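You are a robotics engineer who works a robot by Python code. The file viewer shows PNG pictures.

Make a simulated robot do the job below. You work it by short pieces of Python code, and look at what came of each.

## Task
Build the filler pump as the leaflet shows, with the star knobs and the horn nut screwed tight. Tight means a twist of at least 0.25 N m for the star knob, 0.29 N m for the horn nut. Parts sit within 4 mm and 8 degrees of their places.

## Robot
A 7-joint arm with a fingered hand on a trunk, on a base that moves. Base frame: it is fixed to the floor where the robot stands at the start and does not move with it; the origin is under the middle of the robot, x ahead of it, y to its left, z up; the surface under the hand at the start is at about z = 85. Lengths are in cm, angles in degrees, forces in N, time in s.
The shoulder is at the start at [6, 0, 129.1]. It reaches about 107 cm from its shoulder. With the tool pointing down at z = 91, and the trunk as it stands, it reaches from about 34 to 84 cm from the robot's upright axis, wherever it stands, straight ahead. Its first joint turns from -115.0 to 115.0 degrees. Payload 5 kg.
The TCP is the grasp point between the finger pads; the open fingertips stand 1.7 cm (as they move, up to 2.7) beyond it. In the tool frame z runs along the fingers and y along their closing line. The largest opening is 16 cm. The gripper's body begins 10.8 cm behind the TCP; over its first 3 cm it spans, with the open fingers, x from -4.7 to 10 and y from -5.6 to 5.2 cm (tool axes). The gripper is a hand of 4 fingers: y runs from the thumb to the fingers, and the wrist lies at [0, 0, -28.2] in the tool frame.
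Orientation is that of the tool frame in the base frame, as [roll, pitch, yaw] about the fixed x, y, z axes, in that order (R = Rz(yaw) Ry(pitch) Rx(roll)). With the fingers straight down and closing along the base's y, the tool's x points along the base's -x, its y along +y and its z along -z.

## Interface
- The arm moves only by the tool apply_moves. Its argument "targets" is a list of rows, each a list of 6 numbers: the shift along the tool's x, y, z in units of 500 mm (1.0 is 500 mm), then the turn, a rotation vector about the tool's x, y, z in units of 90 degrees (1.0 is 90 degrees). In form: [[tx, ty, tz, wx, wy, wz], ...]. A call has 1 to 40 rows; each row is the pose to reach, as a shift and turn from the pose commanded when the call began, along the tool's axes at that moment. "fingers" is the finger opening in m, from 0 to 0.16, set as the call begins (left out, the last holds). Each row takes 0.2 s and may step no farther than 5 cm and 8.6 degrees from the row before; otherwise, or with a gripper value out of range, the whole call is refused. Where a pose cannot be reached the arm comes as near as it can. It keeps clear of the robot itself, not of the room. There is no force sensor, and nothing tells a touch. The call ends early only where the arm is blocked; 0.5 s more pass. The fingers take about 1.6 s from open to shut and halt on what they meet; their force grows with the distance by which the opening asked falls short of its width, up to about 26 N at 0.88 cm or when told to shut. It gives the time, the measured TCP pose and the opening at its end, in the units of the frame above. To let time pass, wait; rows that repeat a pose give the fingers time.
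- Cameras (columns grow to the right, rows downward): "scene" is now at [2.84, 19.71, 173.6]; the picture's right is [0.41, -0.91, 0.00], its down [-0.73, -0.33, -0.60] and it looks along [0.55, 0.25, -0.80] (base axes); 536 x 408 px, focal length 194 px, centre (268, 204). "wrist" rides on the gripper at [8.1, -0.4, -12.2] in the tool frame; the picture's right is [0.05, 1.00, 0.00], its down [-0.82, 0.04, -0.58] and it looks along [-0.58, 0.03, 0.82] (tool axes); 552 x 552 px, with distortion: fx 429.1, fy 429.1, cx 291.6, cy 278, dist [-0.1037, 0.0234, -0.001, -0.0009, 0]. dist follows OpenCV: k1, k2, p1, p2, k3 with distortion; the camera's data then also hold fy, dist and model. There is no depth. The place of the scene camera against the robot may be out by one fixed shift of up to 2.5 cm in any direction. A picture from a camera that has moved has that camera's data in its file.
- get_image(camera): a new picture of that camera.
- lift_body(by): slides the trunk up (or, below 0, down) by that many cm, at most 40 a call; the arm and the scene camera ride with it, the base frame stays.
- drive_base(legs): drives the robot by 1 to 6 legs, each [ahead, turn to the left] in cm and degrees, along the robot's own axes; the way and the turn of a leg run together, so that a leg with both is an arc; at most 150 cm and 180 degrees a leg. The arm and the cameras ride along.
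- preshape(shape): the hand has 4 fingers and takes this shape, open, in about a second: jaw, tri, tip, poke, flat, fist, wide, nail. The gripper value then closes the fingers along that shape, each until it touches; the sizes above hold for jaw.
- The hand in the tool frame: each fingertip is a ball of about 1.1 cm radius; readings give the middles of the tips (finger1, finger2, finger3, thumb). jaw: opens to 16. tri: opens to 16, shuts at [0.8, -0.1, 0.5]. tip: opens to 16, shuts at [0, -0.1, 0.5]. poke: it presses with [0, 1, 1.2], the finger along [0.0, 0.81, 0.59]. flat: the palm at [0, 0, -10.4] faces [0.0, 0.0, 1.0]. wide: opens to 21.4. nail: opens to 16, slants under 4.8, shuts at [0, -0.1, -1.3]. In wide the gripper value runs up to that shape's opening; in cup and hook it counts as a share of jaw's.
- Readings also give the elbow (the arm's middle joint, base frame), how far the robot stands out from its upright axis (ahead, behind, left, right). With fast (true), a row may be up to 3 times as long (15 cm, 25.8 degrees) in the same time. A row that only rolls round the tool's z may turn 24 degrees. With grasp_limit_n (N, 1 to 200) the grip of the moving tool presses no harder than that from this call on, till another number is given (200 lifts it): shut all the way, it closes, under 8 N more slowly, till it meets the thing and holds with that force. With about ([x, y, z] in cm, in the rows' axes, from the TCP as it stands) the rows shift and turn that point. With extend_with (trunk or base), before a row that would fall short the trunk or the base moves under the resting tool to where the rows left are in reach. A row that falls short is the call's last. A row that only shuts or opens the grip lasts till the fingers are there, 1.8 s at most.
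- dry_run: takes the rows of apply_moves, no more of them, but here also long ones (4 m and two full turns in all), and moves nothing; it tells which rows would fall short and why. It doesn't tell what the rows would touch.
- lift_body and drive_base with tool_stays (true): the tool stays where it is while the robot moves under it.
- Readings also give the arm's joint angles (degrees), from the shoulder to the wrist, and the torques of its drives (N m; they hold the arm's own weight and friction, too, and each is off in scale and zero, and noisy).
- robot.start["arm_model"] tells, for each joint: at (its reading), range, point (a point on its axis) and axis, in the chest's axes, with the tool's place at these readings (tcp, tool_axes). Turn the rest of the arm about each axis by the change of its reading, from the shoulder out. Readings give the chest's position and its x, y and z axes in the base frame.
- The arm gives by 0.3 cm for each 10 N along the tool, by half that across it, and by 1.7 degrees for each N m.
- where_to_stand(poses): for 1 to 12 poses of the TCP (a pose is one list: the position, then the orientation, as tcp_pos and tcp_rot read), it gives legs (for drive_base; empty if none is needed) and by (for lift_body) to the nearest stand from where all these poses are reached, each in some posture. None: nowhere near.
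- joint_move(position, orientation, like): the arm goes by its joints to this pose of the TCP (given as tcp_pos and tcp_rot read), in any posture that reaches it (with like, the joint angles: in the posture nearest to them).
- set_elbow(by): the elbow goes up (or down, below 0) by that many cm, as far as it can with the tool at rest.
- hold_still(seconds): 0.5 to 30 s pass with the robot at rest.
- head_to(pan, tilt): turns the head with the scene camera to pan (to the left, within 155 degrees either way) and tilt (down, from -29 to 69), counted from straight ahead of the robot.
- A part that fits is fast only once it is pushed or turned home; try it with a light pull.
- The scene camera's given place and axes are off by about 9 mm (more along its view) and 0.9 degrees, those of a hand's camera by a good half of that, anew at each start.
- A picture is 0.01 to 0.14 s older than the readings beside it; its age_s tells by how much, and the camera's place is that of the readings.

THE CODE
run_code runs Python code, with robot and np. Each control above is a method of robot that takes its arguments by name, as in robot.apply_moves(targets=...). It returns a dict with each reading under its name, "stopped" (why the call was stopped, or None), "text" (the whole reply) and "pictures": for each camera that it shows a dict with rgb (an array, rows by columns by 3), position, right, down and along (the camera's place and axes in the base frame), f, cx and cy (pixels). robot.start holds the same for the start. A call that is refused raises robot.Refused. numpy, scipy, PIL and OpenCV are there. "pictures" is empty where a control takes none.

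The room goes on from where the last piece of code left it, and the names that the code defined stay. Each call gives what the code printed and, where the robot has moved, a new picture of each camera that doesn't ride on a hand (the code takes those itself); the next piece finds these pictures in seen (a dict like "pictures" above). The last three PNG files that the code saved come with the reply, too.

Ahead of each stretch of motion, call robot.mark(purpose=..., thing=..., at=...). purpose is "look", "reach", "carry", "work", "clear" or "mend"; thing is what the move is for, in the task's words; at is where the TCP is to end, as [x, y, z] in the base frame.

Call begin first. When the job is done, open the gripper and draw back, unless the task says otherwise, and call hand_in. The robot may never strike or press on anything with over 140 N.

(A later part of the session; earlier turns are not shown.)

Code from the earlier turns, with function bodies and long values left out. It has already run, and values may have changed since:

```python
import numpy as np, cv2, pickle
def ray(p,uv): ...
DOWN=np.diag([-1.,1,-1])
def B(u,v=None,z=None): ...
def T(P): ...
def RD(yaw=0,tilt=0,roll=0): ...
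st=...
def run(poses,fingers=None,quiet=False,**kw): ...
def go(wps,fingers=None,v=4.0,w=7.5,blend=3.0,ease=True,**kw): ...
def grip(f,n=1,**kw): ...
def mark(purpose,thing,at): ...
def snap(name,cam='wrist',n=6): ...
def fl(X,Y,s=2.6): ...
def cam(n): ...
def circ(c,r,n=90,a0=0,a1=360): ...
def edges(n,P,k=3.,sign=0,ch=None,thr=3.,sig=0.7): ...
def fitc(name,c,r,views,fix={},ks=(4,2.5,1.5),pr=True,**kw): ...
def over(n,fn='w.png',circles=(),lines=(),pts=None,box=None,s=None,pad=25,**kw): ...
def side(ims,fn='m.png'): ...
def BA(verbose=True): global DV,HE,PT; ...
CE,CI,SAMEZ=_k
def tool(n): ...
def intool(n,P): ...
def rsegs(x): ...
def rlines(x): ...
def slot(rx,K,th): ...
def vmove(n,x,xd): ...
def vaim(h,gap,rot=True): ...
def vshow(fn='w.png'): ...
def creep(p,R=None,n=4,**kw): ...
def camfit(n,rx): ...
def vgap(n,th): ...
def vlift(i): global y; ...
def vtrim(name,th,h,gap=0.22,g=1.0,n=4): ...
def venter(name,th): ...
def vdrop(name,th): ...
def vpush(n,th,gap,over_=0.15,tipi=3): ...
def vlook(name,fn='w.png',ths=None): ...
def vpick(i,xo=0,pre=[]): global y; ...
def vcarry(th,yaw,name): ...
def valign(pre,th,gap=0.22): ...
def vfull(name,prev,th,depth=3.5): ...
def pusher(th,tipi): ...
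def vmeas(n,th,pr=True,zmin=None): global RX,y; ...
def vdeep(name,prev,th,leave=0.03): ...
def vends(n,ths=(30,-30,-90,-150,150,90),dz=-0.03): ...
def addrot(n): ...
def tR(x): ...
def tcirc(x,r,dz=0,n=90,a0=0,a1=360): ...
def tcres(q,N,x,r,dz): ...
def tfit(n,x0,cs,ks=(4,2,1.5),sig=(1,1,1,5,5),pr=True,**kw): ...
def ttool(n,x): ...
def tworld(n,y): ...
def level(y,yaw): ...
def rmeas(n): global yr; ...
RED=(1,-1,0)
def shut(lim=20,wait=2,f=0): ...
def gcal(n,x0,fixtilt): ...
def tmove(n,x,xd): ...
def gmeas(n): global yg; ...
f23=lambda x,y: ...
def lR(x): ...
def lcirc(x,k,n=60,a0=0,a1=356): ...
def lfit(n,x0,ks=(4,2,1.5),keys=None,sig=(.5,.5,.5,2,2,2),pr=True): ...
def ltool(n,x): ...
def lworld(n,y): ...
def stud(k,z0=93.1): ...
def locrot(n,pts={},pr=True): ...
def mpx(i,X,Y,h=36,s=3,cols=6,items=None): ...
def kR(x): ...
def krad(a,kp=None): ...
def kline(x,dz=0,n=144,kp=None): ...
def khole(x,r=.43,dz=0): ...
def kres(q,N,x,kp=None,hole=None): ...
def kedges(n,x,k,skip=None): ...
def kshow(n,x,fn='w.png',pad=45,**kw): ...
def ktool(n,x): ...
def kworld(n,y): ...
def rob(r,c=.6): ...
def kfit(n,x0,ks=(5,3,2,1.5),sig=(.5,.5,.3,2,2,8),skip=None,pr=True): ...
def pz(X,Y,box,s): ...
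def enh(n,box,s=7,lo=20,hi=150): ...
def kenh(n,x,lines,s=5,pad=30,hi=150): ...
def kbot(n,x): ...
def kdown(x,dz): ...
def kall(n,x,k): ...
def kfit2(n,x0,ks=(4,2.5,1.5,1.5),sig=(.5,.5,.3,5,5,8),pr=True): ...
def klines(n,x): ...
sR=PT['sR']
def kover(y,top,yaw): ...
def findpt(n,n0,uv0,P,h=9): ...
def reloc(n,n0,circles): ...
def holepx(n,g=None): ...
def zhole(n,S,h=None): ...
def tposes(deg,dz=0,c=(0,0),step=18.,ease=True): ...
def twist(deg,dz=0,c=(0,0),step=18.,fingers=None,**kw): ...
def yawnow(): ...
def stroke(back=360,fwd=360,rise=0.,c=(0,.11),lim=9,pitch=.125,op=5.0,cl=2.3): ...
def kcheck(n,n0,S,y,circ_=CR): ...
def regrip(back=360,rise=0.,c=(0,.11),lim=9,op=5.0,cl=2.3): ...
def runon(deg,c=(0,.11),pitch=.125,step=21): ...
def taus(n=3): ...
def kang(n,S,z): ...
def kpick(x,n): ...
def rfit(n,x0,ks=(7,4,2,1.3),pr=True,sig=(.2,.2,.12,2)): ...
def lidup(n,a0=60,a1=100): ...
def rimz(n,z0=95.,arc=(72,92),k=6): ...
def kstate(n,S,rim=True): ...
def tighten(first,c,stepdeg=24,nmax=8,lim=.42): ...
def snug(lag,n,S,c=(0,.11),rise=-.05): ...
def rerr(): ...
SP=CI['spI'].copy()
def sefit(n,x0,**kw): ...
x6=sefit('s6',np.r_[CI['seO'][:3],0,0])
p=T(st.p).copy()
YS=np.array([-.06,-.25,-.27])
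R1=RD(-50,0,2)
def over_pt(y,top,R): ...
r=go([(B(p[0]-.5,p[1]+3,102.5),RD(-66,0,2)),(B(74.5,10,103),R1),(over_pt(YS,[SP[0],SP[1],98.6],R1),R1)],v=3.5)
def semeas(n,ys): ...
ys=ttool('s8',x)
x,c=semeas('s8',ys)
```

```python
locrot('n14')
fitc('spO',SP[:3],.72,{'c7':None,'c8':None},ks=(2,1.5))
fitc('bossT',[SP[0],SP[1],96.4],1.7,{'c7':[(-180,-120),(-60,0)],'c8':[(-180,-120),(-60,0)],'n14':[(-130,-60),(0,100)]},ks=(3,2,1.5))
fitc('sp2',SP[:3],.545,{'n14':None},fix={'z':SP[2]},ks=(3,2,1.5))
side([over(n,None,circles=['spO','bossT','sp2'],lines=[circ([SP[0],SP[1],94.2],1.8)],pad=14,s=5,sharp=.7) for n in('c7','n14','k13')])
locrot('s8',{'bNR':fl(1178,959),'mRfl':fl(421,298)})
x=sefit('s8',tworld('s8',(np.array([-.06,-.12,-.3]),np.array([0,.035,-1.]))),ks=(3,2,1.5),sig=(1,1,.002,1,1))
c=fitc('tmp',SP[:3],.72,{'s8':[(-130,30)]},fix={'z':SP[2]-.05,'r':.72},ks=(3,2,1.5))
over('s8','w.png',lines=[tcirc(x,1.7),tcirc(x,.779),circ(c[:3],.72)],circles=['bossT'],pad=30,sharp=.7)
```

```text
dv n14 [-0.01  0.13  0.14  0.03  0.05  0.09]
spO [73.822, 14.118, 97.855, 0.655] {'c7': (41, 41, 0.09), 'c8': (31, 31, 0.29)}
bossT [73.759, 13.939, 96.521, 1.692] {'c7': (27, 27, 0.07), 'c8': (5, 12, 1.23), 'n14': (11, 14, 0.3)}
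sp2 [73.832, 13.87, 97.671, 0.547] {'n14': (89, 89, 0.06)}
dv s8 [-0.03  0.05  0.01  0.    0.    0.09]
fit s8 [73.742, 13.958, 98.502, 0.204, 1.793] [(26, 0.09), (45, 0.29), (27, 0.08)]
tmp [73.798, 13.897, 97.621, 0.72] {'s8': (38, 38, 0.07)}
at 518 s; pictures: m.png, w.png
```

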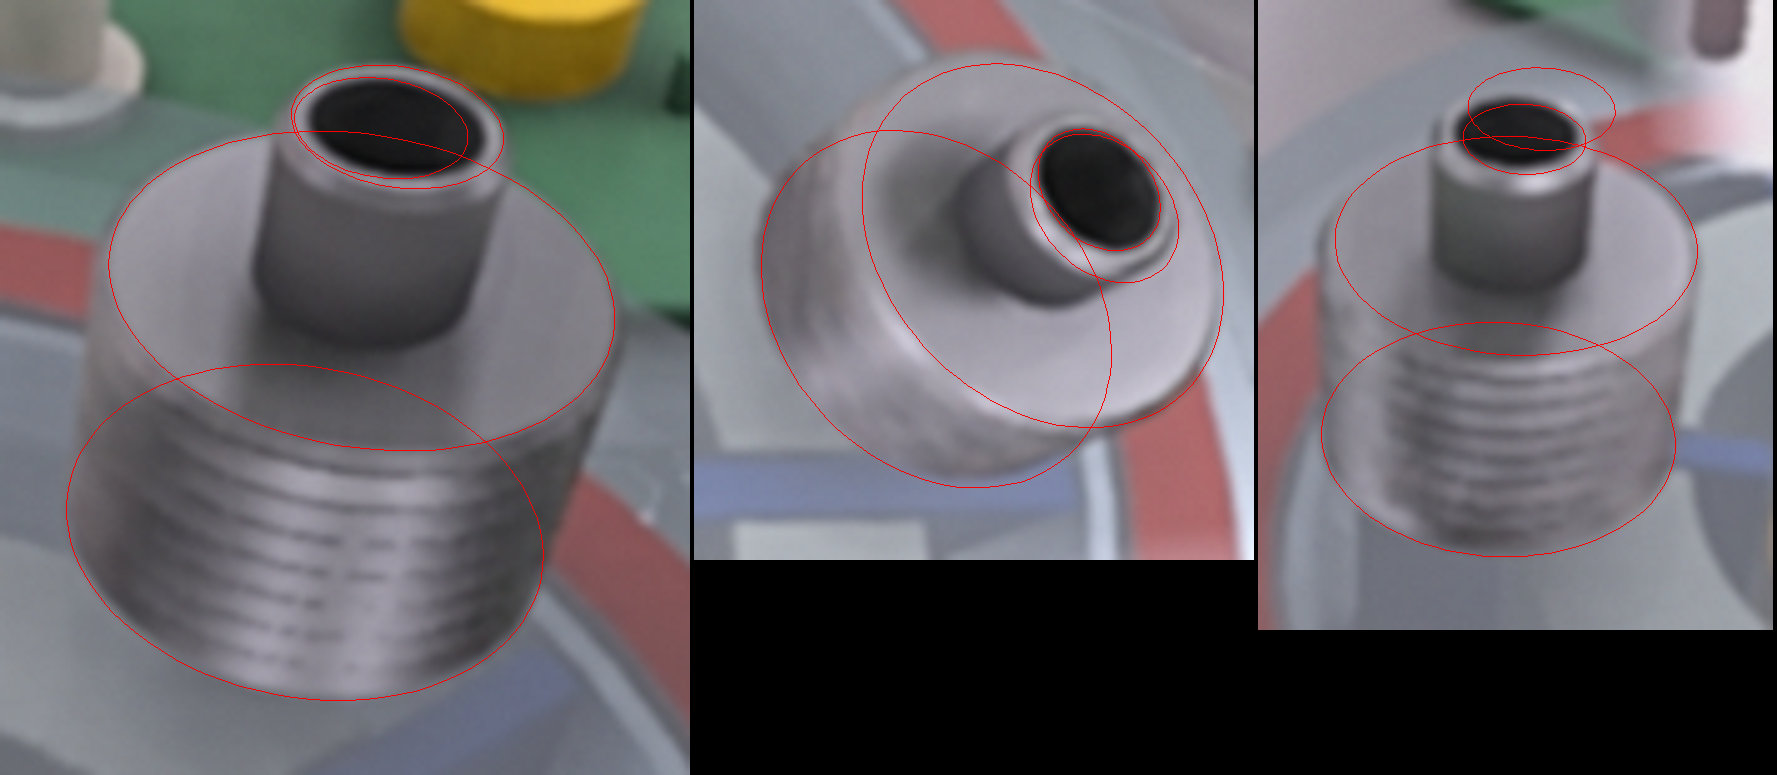

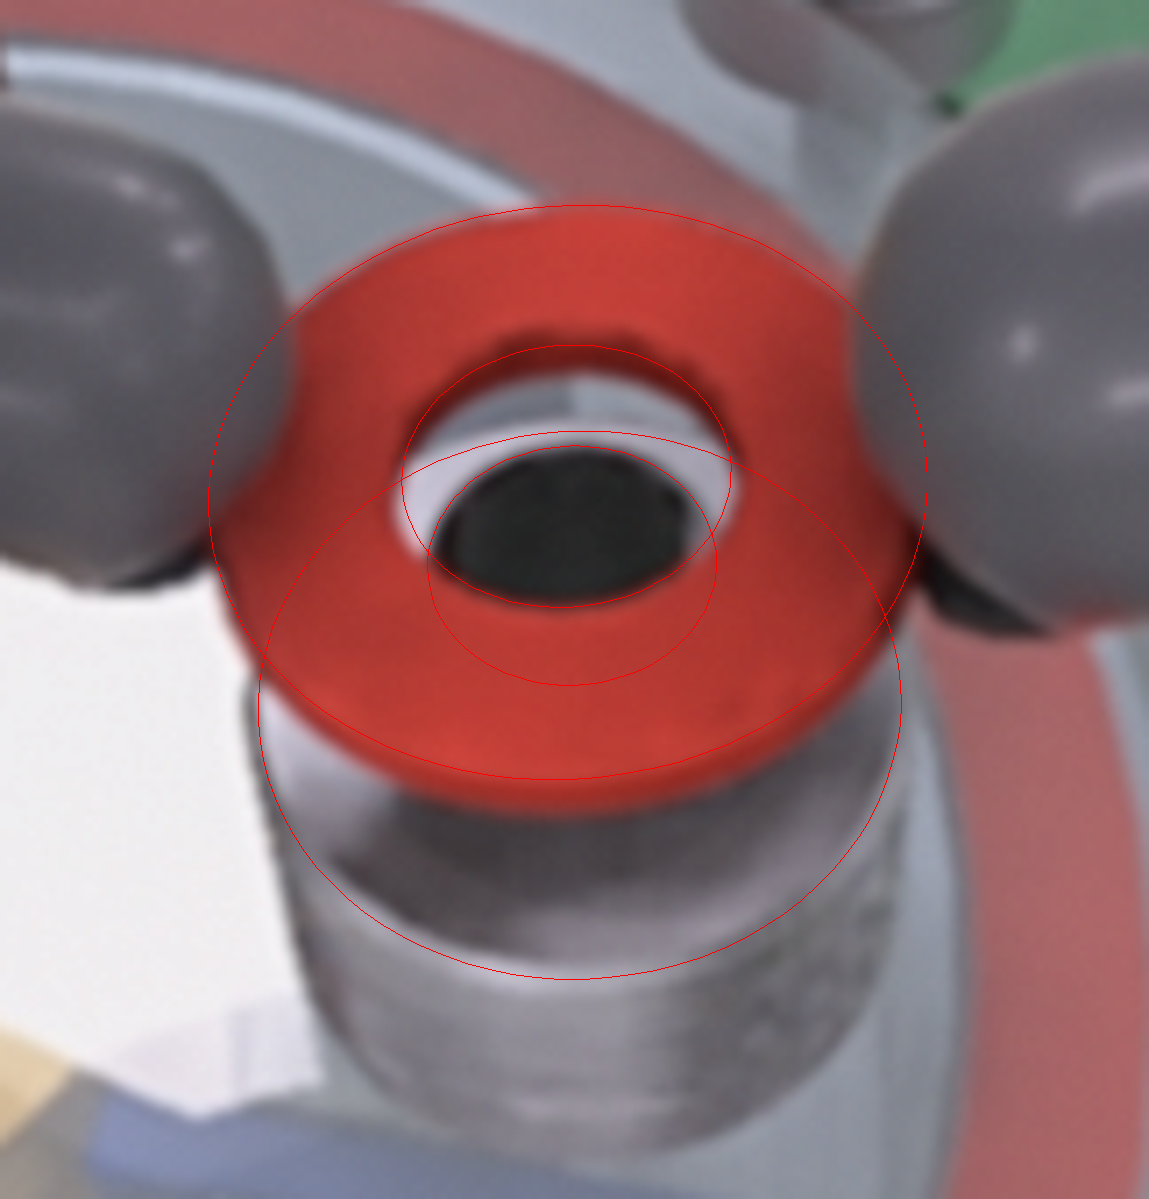

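```python
SP[:2]=[73.81,13.885]
def semeas(n):
    locrot(n,pr=False)
    x=sefit(n,tworld(n,ys),ks=(3,2,1.5),sig=(1,1,.1,2,2))
    c=fitc('tmp',SP[:3],.72,{n:[(-130,30)]},fix={'z':SP[2]-.05,'r':.72},ks=(3,2,1.5))
    print('seal - spigot',x[:2]-SP[:2],x[:2]-c[:2],'in tool',ttool(n,x)); 
    over(n,'w.png',lines=[tcirc(x,1.7),circ(c[:3],.72)],pad=50,sharp=.7); return x
p=T(st.p).copy()
r=creep(B(p+[.05,-.06,-.35]),n=5)
snap('s9'); x=semeas('s9')
```

```text
t=519.5 T [73.85 14.02 97.97] err [-0.09 -0.02 -0.02] rot err [ 0.06 -0.08  0.1 ] w 2.18 stop None
   q [-18.9  30.4   0.7 126.1  -3.5  25.7 -55.1] tau [  0.34 -20.5   -1.22  -6.34   0.03   0.06   0.  ]
fit s9 [73.775, 13.959, 98.129, 0.087, 2.889] [(26, 0.05), (45, 0.5), (27, 0.12)]
tmp [73.801, 13.879, 97.621, 0.72] {'s9': (38, 40, 0.08)}
seal - spigot [-0.03  0.07] [-0.03  0.08] in tool (array([-0.04, -0.11, -0.21]), array([-0.03,  0.07, -1.  ]))
at 520 s; pictures: scene, w.png
```

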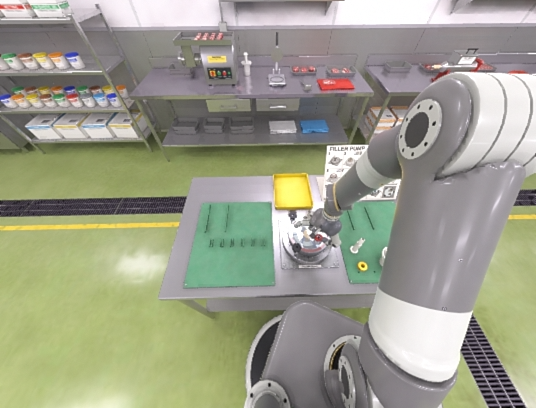

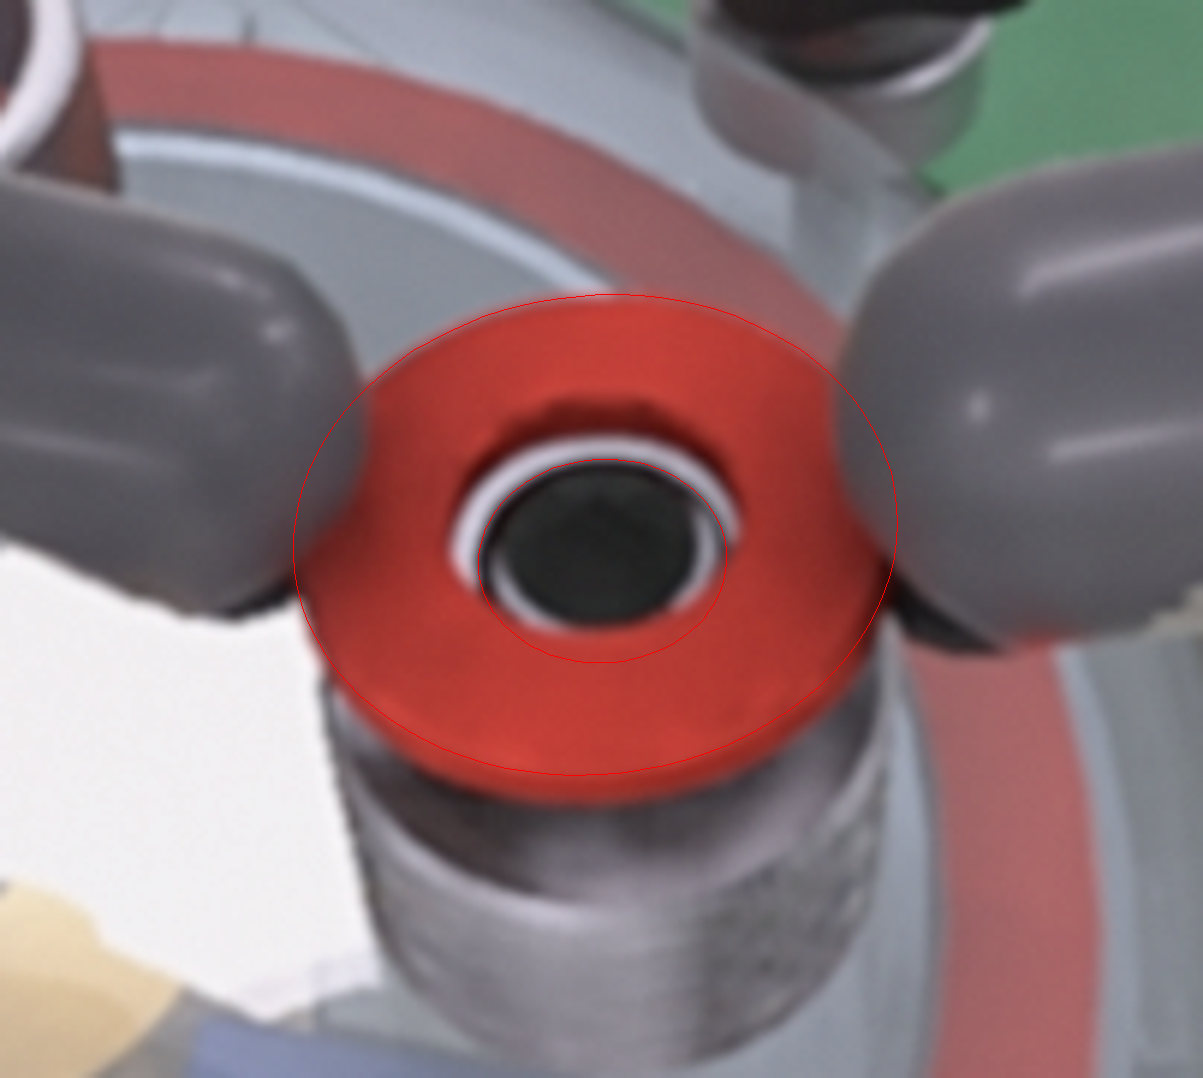

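```python
p=T(st.p).copy()
r=creep(B(p+[.02,-.04,-.7]),n=5)
snap('s10'); x=semeas('s10'); print(r['fingertips'])
```

```text
t=520.8 T [73.98 13.88 97.37] err [ 0.01 -0.12  0.08] rot err [-0.01 -0.14  0.  ] w 2.18 stop None
   q [-18.8  31.3   0.7 125.9  -3.3  24.7 -54.9] tau [ -0.92 -20.37   0.77  -4.45   0.48   0.54   0.13]
fit s10 [73.853, 13.893, 97.531, -0.337, 2.158] [(26, 0.11), (45, 0.2), (27, 0.11)]
tmp [73.817, 13.875, 97.621, 0.72] {'s10': (34, 37, 0.27)}
seal - spigot [0.04 0.01] [0.04 0.02] in tool (array([-0.01, -0.11, -0.24]), array([-0.02,  0.07, -1.  ]))
[[3.0, 10.02, 0.19], [0.01, 2.04, -1.13], [-2.95, 10.02, 0.21], [0.03, -2.69, -1.35]]
at 521 s; pictures: scene, w.png
```

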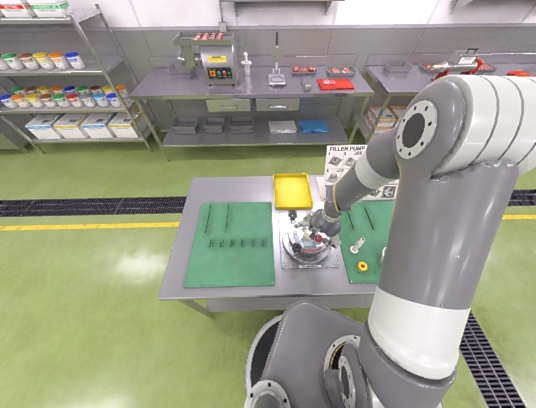

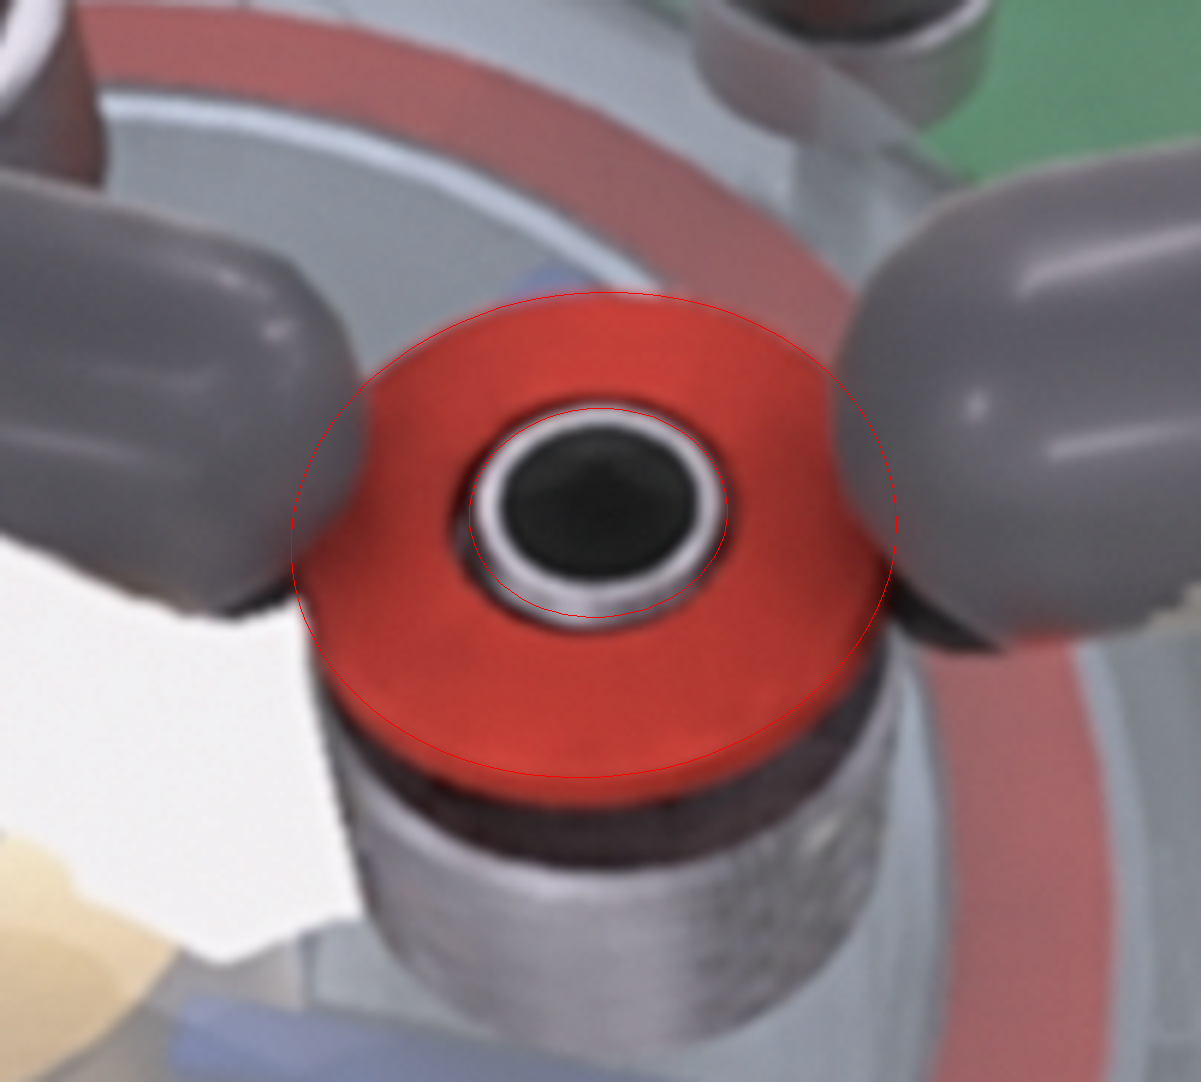

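```python
p=T(st.p).copy()
r=creep(B(p+[0,.01,-.68]),n=4)
mark('clear','seal',B(p[0],p[1]-3,104))
grip(3.7,n=1,quiet=True)
p=T(st.p).copy()
r=go([(B(p[0],p[1],100.5),None),(B(p[0],p[1]-3,104),RD(-50))],v=3)
snap('s11'); locrot('s11')
x=sefit('s11',np.r_[SP[:2],96.8,0,0],ks=(4,2,1.5),sig=(.3,.3,.3,3,3))
over('s11','w.png',lines=[tcirc(x,1.7)],box=(0,0,552,552),s=2.6,sharp=.7)
```

```text
t=521.9 T [74.11 13.96 96.68] err [ 0.15 -0.04  0.07] rot err [-0.08 -0.06 -0.1 ] w 2.18 stop None
   q [-18.8  32.3   0.8 125.7  -3.2  23.9 -54.7] tau [ -0.14 -18.86   0.58  -5.     0.33   0.31   0.02]
t=524.7 T [ 74.05  10.88 103.93] err [ 0.09 -0.12 -0.07] rot err [-0.01 -0.14  0.1 ] w 3.69 stop None
   q [-17.1  23.2  -0.8 124.3  -8.9  37.5 -59.4] tau [ -0.33 -18.99  -0.9   -7.87  -0.08   0.05  -0.01]
dv s11 [-0.02  0.07  0.15  0.03 -0.03  0.06]
fit s11 [73.869, 13.898, 96.589, -5.579, -0.357] [(26, 0.09), (45, 0.49), (27, 0.53)]
at 525 s; pictures: scene, w.png
```

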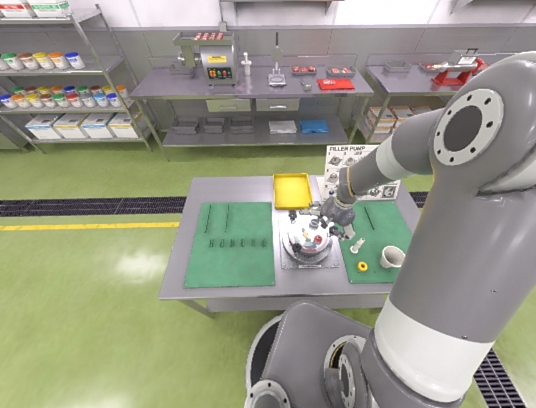

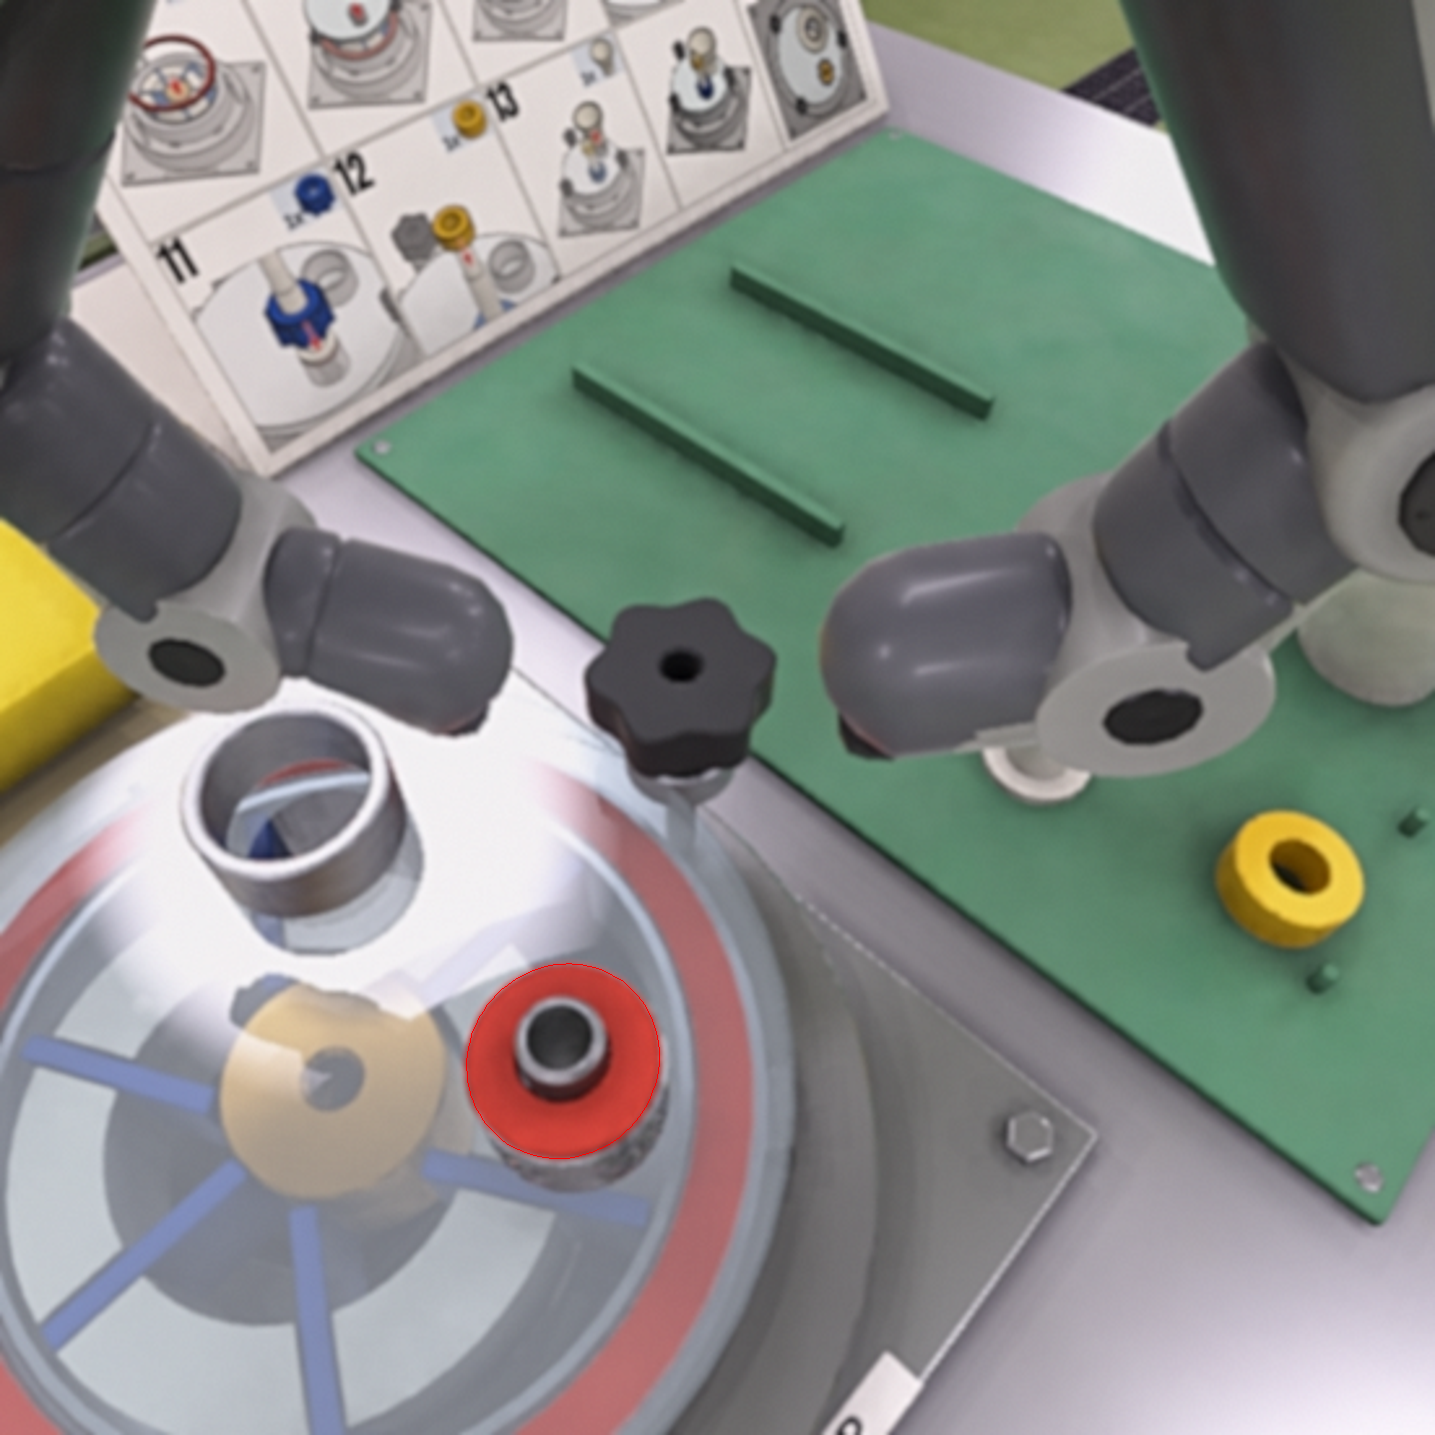

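```python
H=PT['horn']
def profile(n,c,uvs):
    "silhouette pixels -> (radius, z) about the upright axis at c"
    q=cam(n); o=q['position']; out=[]
    for v in ray(q,uvs):
        t=((np.array(c[:2])-o[:2])@v[:2])/(v[:2]@v[:2]); X=o+t*v; out.append((np.cross(np.r_[v[:2],0]/np.linalg.norm(v[:2]),np.r_[X[:2]-c[:2],0])[2],X[2]))
    return np.array(out)
fitc('hT',H,.5,{'c4':None,'c8':None,'w3':None},ks=(2,1.5),sign=0)
fitc('hF',[H[0],H[1],85.7],1.65,{'c6':[(-20,200)],'c8':[(-20,200)],'w3':[(-200,20)]},ks=(4,2,1.5),ch=(1,-1,1))
def sil(n,c,zs,r0):
    q=cam(n); d=np.array(c[:2])-q['position'][:2]; d/=np.linalg.norm(d); nn=np.array([-d[1],d[0]]); out=[]
    for z in zs:
        row=[z]
        for sg in(1,-1):
            P=np.array([np.r_[c[:2]+sg*r0*nn,z+dz] for dz in(-.1,0,.1)]); E=edges(n,P,4,thr=2)
            row.append(profile(n,c,E)[:,0].mean() if len(E) else np.nan)
        out.append(row)
    return np.array(out)
for n in('c8','c5'): print(sil(n,H,np.arange(87,96.5,.7),.92).T)
side([over(n,None,circles=['hT','hF'],lines=[circ([H[0],H[1],z],1.02) for z in (92.5,93)],pad=12,s=5,sharp=.7) for n in('c8','c4')])
```

```text
hT [72.94, -5.085, 96.533, 0.55] {'c4': (89, 89, 0.44), 'c8': (64, 89, 0.34), 'w3': (89, 89, 0.28)}
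hF [72.938, -5.097, 85.909, 1.779] {'c6': (55, 55, 0.07), 'c8': (55, 55, 0.11), 'w3': (55, 55, 0.04)}
[[87.   87.7  88.4  89.1  89.8  90.5  91.2  91.9  92.6  93.3  94.   94.7  95.4  96.1 ]
 [  nan  1.09  1.08  1.1   1.1   1.11  1.1   1.11  1.1   0.92  0.9   0.91  0.88  0.79]
 [  nan -1.14 -1.15 -1.15 -1.15 -1.15 -1.15 -1.15 -1.16 -0.96 -0.96 -0.96 -0.92 -0.82]]
[[87.   87.7  88.4  89.1  89.8  90.5  91.2  91.9  92.6  93.3  94.   94.7  95.4  96.1 ]
 [ 1.1   1.08  1.08  1.1   1.09  1.11  1.1   1.1   1.08  0.91  0.91  0.9   0.87   nan]
 [-1.18 -1.16 -1.16 -1.15 -1.14 -1.16 -1.15 -1.15 -1.1  -0.94 -0.95 -0.91 -0.88 -0.8 ]]
at 525 s; pictures: m.png
```

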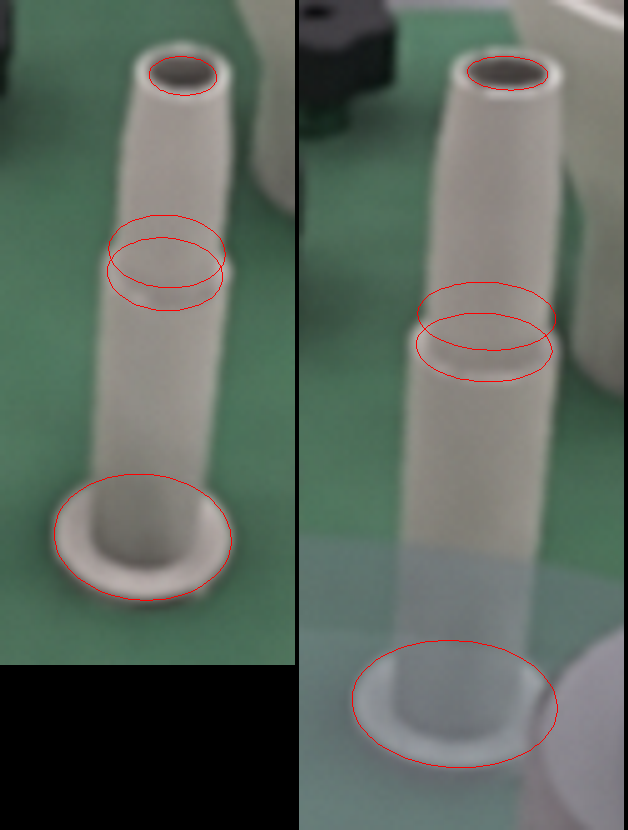

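```python
H=np.array([72.94,-5.09,96.53]); mark('reach','horn',B(H[0],H[1],92.15))
r=robot.preshape(shape='jaw'); st.last=r
Ry_=RD(-50); c0=B(H)-Ry_@[0,0.03,0]; c0=T(c0)
r=go([(B(c0[0],c0[1]+1,104),Ry_),(B(c0[0],c0[1],100),Ry_),(B(c0[0],c0[1],96.5),Ry_)],fingers=4.2,v=3); print(r['fingertips'])
snap('h1')
def hfit(n,x0,ks=(4,2,1.5),sig=(.5,.5,.3,3,3),fl_=True):
    "x: flange top centre and tilts"
    yw=np.degrees(np.arctan2(*(tool(n)[1]@DOWN)[[1,0],0]))
    return tfit(n,x0,[(HF,0,[(yw+60,yw+300)]),(HT,HL,None)],ks=ks,sig=sig)
HF,HT,HL=1.75,.55,10.68
a=fitc('tmp',H,.55,{'h1':None},fix={'z':96.53},ks=(5,2,1.5)); b=fitc('tmp2',[H[0],H[1],85.85],1.75,{'h1':[(20,240)]},fix={'z':85.85},ks=(4,2,1.5))
print(intool('h1',a),intool('h1',b))
over('h1','w.png',circles=['tmp','tmp2'],box=(0,0,552,552),s=2.6,sharp=.7)
```

```text
t=528.1 T [72.93 -4.9  96.36] err [ 0.01  0.21 -0.14] rot err [-0.08 -0.06  0.  ] w 4.42 stop None
   q [  2.4  36.6  -0.8 116.5  -6.6  31.1 -77.6] tau [ -0.42 -23.88   0.18  -6.78   0.03  -0.17   0.02]
[[3.08, 3.04, 0.62], [0.0, 3.08, 0.62], [-3.0, 3.09, 0.57], [-0.01, -3.56, 0.38]]
tmp [72.954, -4.97, 96.53, 0.596] {'h1': (89, 89, 0.06)}
tmp2 [72.978, -4.981, 85.85, 1.77] {'h1': (55, 55, 0.09)}
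[-0.09 -0.08 -0.22] [-0.1  -0.11 10.46]
at 528 s; pictures: scene, w.png
```

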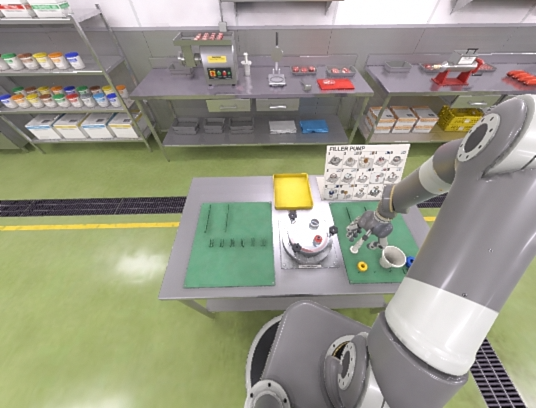

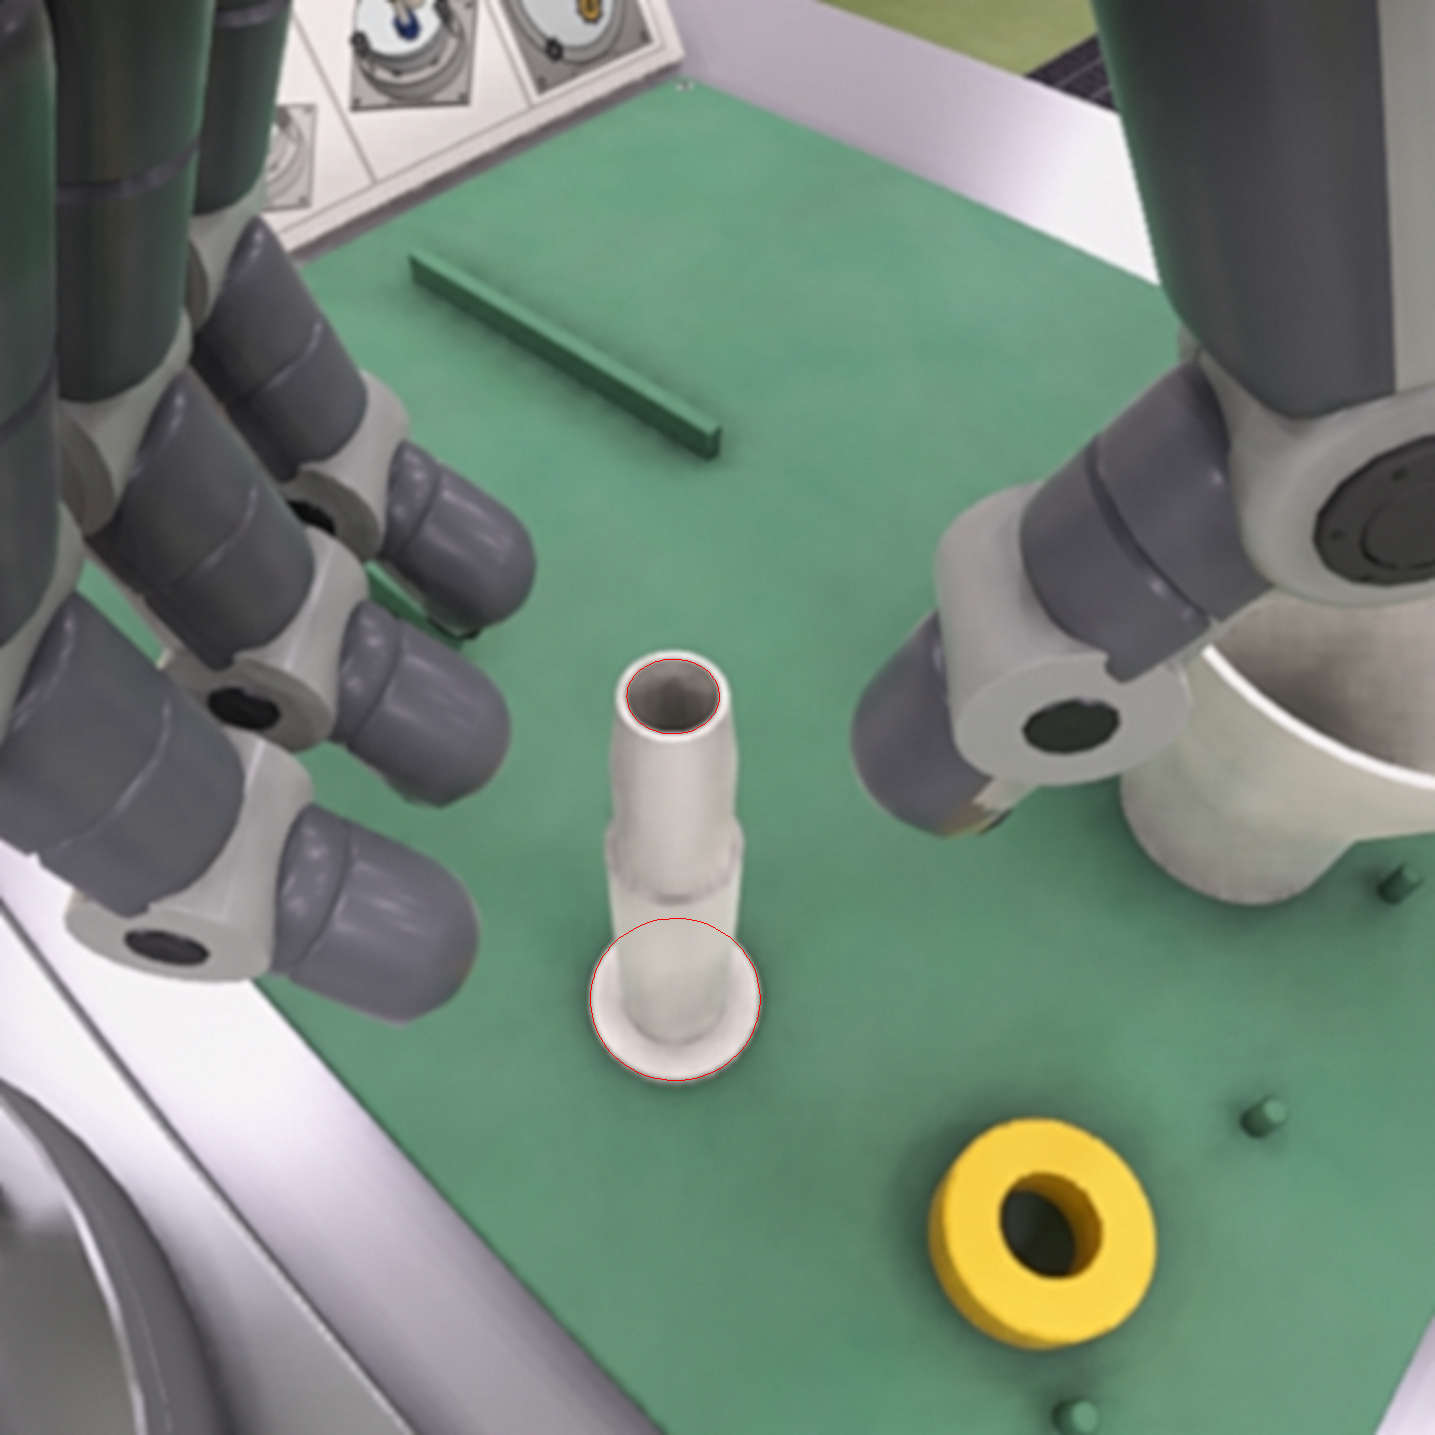

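```python
HF,HT=1.77,.596
p=st.p+st.R@[-.05,-.07,0]; p[2]=92.2
r=go([(p,None)],v=2.0,fingers=3.5); print(r['fingertips'])
snap('h2'); x=hfit('h2',np.r_[H[:2],85.85,0,0],sig=(.5,.5,.02,3,3)); yh=ttool('h2',x); print(yh, 'at pinch',intool('h2',x[:3]+tR(x)[:,2]*5.8))
over('h2','w.png',lines=[tcirc(x,HF),tcirc(x,HT,HL)],box=(0,0,552,552),s=2.6,sharp=.7)
```

```text
t=529.3 T [72.93 -5.08 92.09] err [ 0.04  0.11 -0.11] rot err [-0.08 -0.06  0.2 ] w 3.5 stop None
   q [  2.9  42.2  -0.4 115.4  -5.6  25.8 -76.2] tau [  1.1  -24.     0.09  -5.68   0.09  -0.1    0.09]
[[3.05, 2.82, 0.58], [-0.02, 2.84, 0.62], [-2.97, 2.87, 0.63], [-0.02, -3.06, 0.4]]
fit h2 [72.942, -4.94, 85.979, -0.331, -0.15] [(60, 0.12), (89, 0.12)]
(array([-0.06,  0.04,  6.19]), array([ 0.01,  0.  , -1.  ])) at pinch [-0.03  0.05  0.39]
at 529 s; pictures: scene, w.png
```

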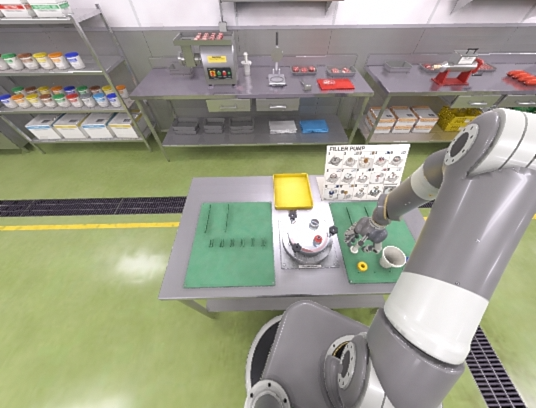

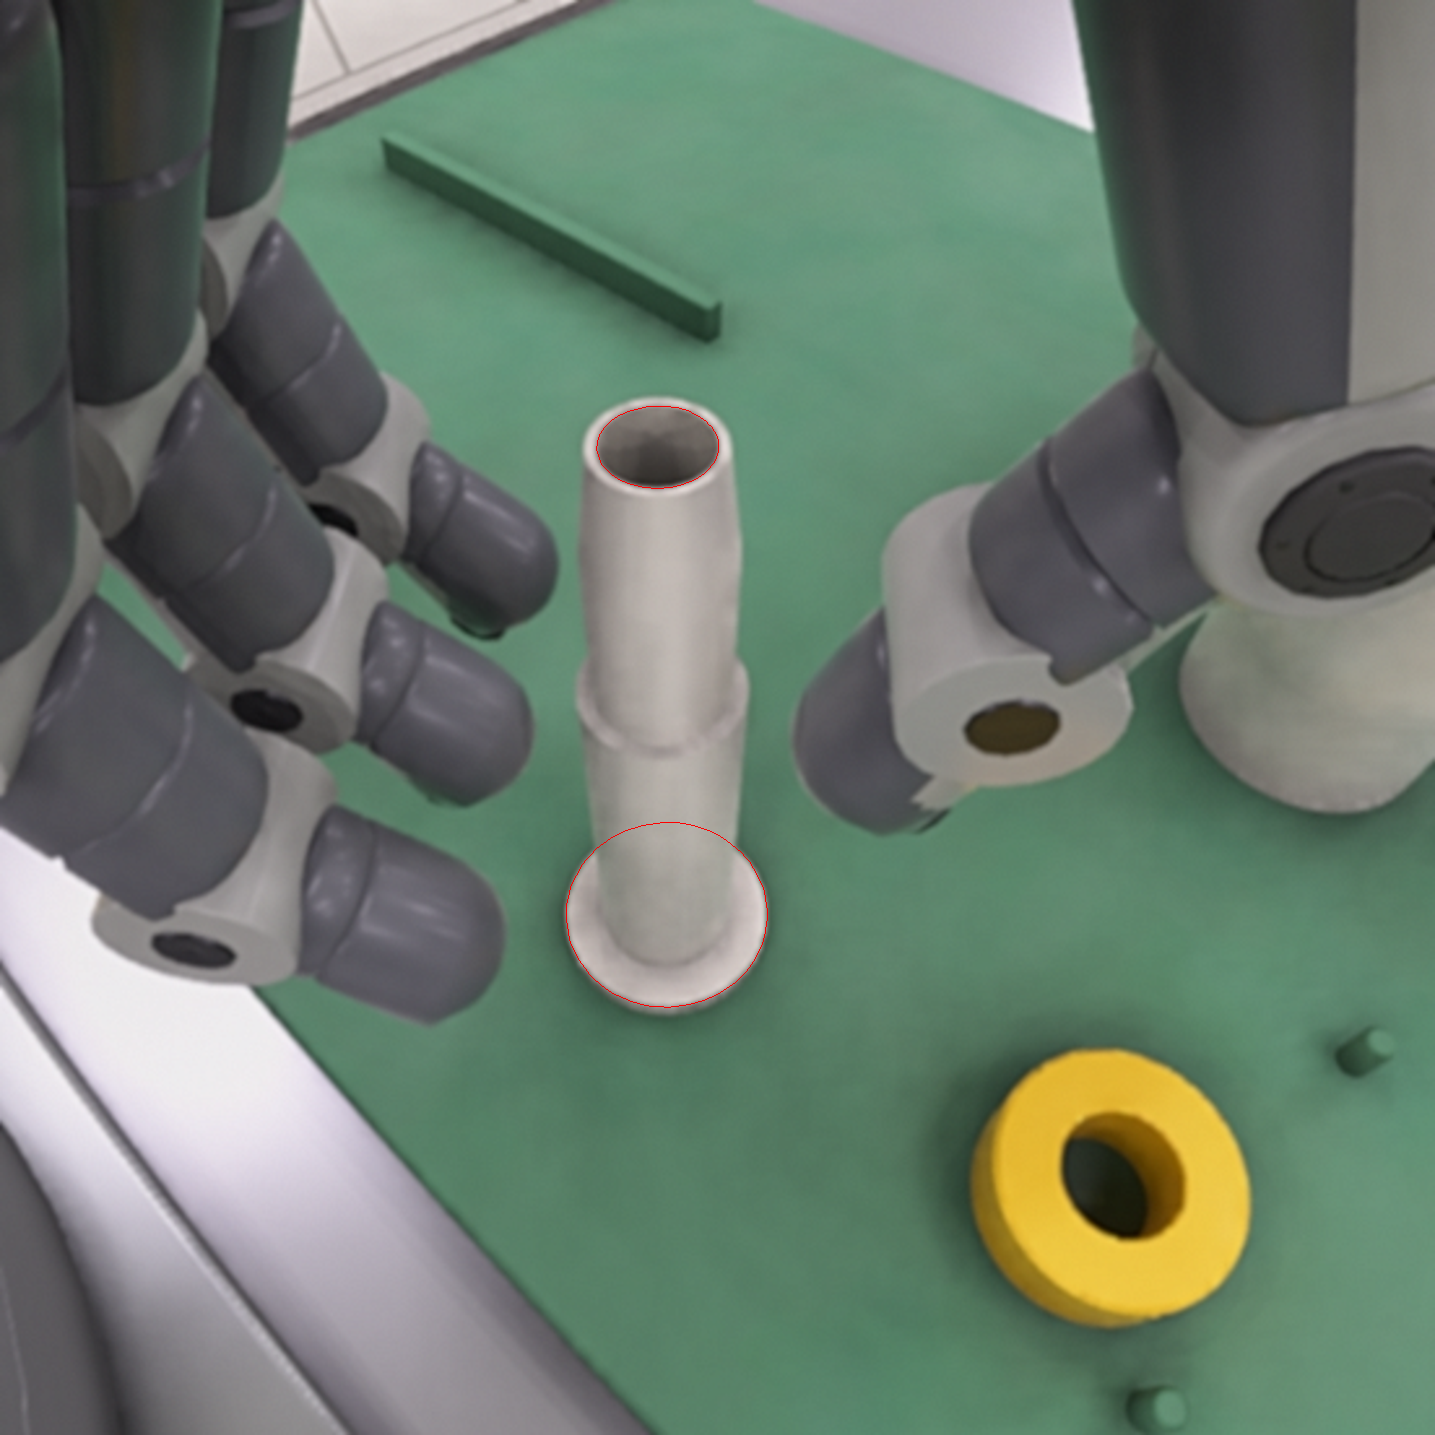

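```python
yh0=yh
r=grip(1.1,n=2,grasp_limit_n=9); print(r['fingertips'])
snap('h3'); x=hfit('h3',x,ks=(9,5,2,1.5)); print(ttool('h3',x))
f=np.array(r['fingertips']); assert f[1,1]-f[0,1]>.35 and abs(x[3])<4 and abs(x[4])<4
mark('carry','horn',B(SP[0],SP[1],103.5))
p=T(st.p).copy(); r=go([(B(p+[0,0,3]),None)],v=1.5); print(r['fingertips'])
snap('h4'); x=hfit('h4',tworld('h4',ttool('h3',x)),ks=(9,5,2,1.5)); yh=ttool('h4',x); print(yh)
over('h4','w.png',lines=[tcirc(x,HF),tcirc(x,HT,HL)],pad=110,sharp=.7)
```

```text
t=530.6 T [72.9  -5.09 92.14] err [-0.    0.11 -0.06] rot err [-0.09 -0.21  0.2 ] w 1.54 stop None
   q [  3.   42.1  -0.4 115.5  -5.5  25.8 -76.2] tau [ -0.12 -24.03  -0.12  -5.45   0.01  -0.01   0.  ]
[[2.99, 1.66, 0.42], [0.05, 2.17, 0.71], [-2.98, 1.58, 0.46], [-0.03, -1.81, 0.38]]
fit h3 [72.887, -5.004, 85.997, -1.079, 0.931] [(43, 0.22), (21, 0.89)]
(array([-0.09, -0.03,  6.23]), array([ 0.  ,  0.03, -1.  ]))
t=531.8 T [73.   -5.25 94.9 ] err [ 0.1  -0.06 -0.3 ] rot err [-0.02 -0.28  0.1 ] w 1.55 stop None
   q [  3.   38.4  -0.4 116.2  -6.6  29.1 -76.9] tau [  0.41 -23.41   0.34  -6.6    0.02   0.15  -0.17]
[[3.05, 1.51, 0.42], [0.05, 2.17, 0.71], [-3.0, 1.34, 0.47], [-0.03, -1.81, 0.38]]
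fit h4 [72.569, -4.939, 89.382, -3.091, 1.631] [(39, 0.31), (77, 0.25)]
(array([ 0.27, -0.04,  5.6 ]), array([ 0.02,  0.06, -1.  ]))
at 532 s; pictures: scene, w.png
```

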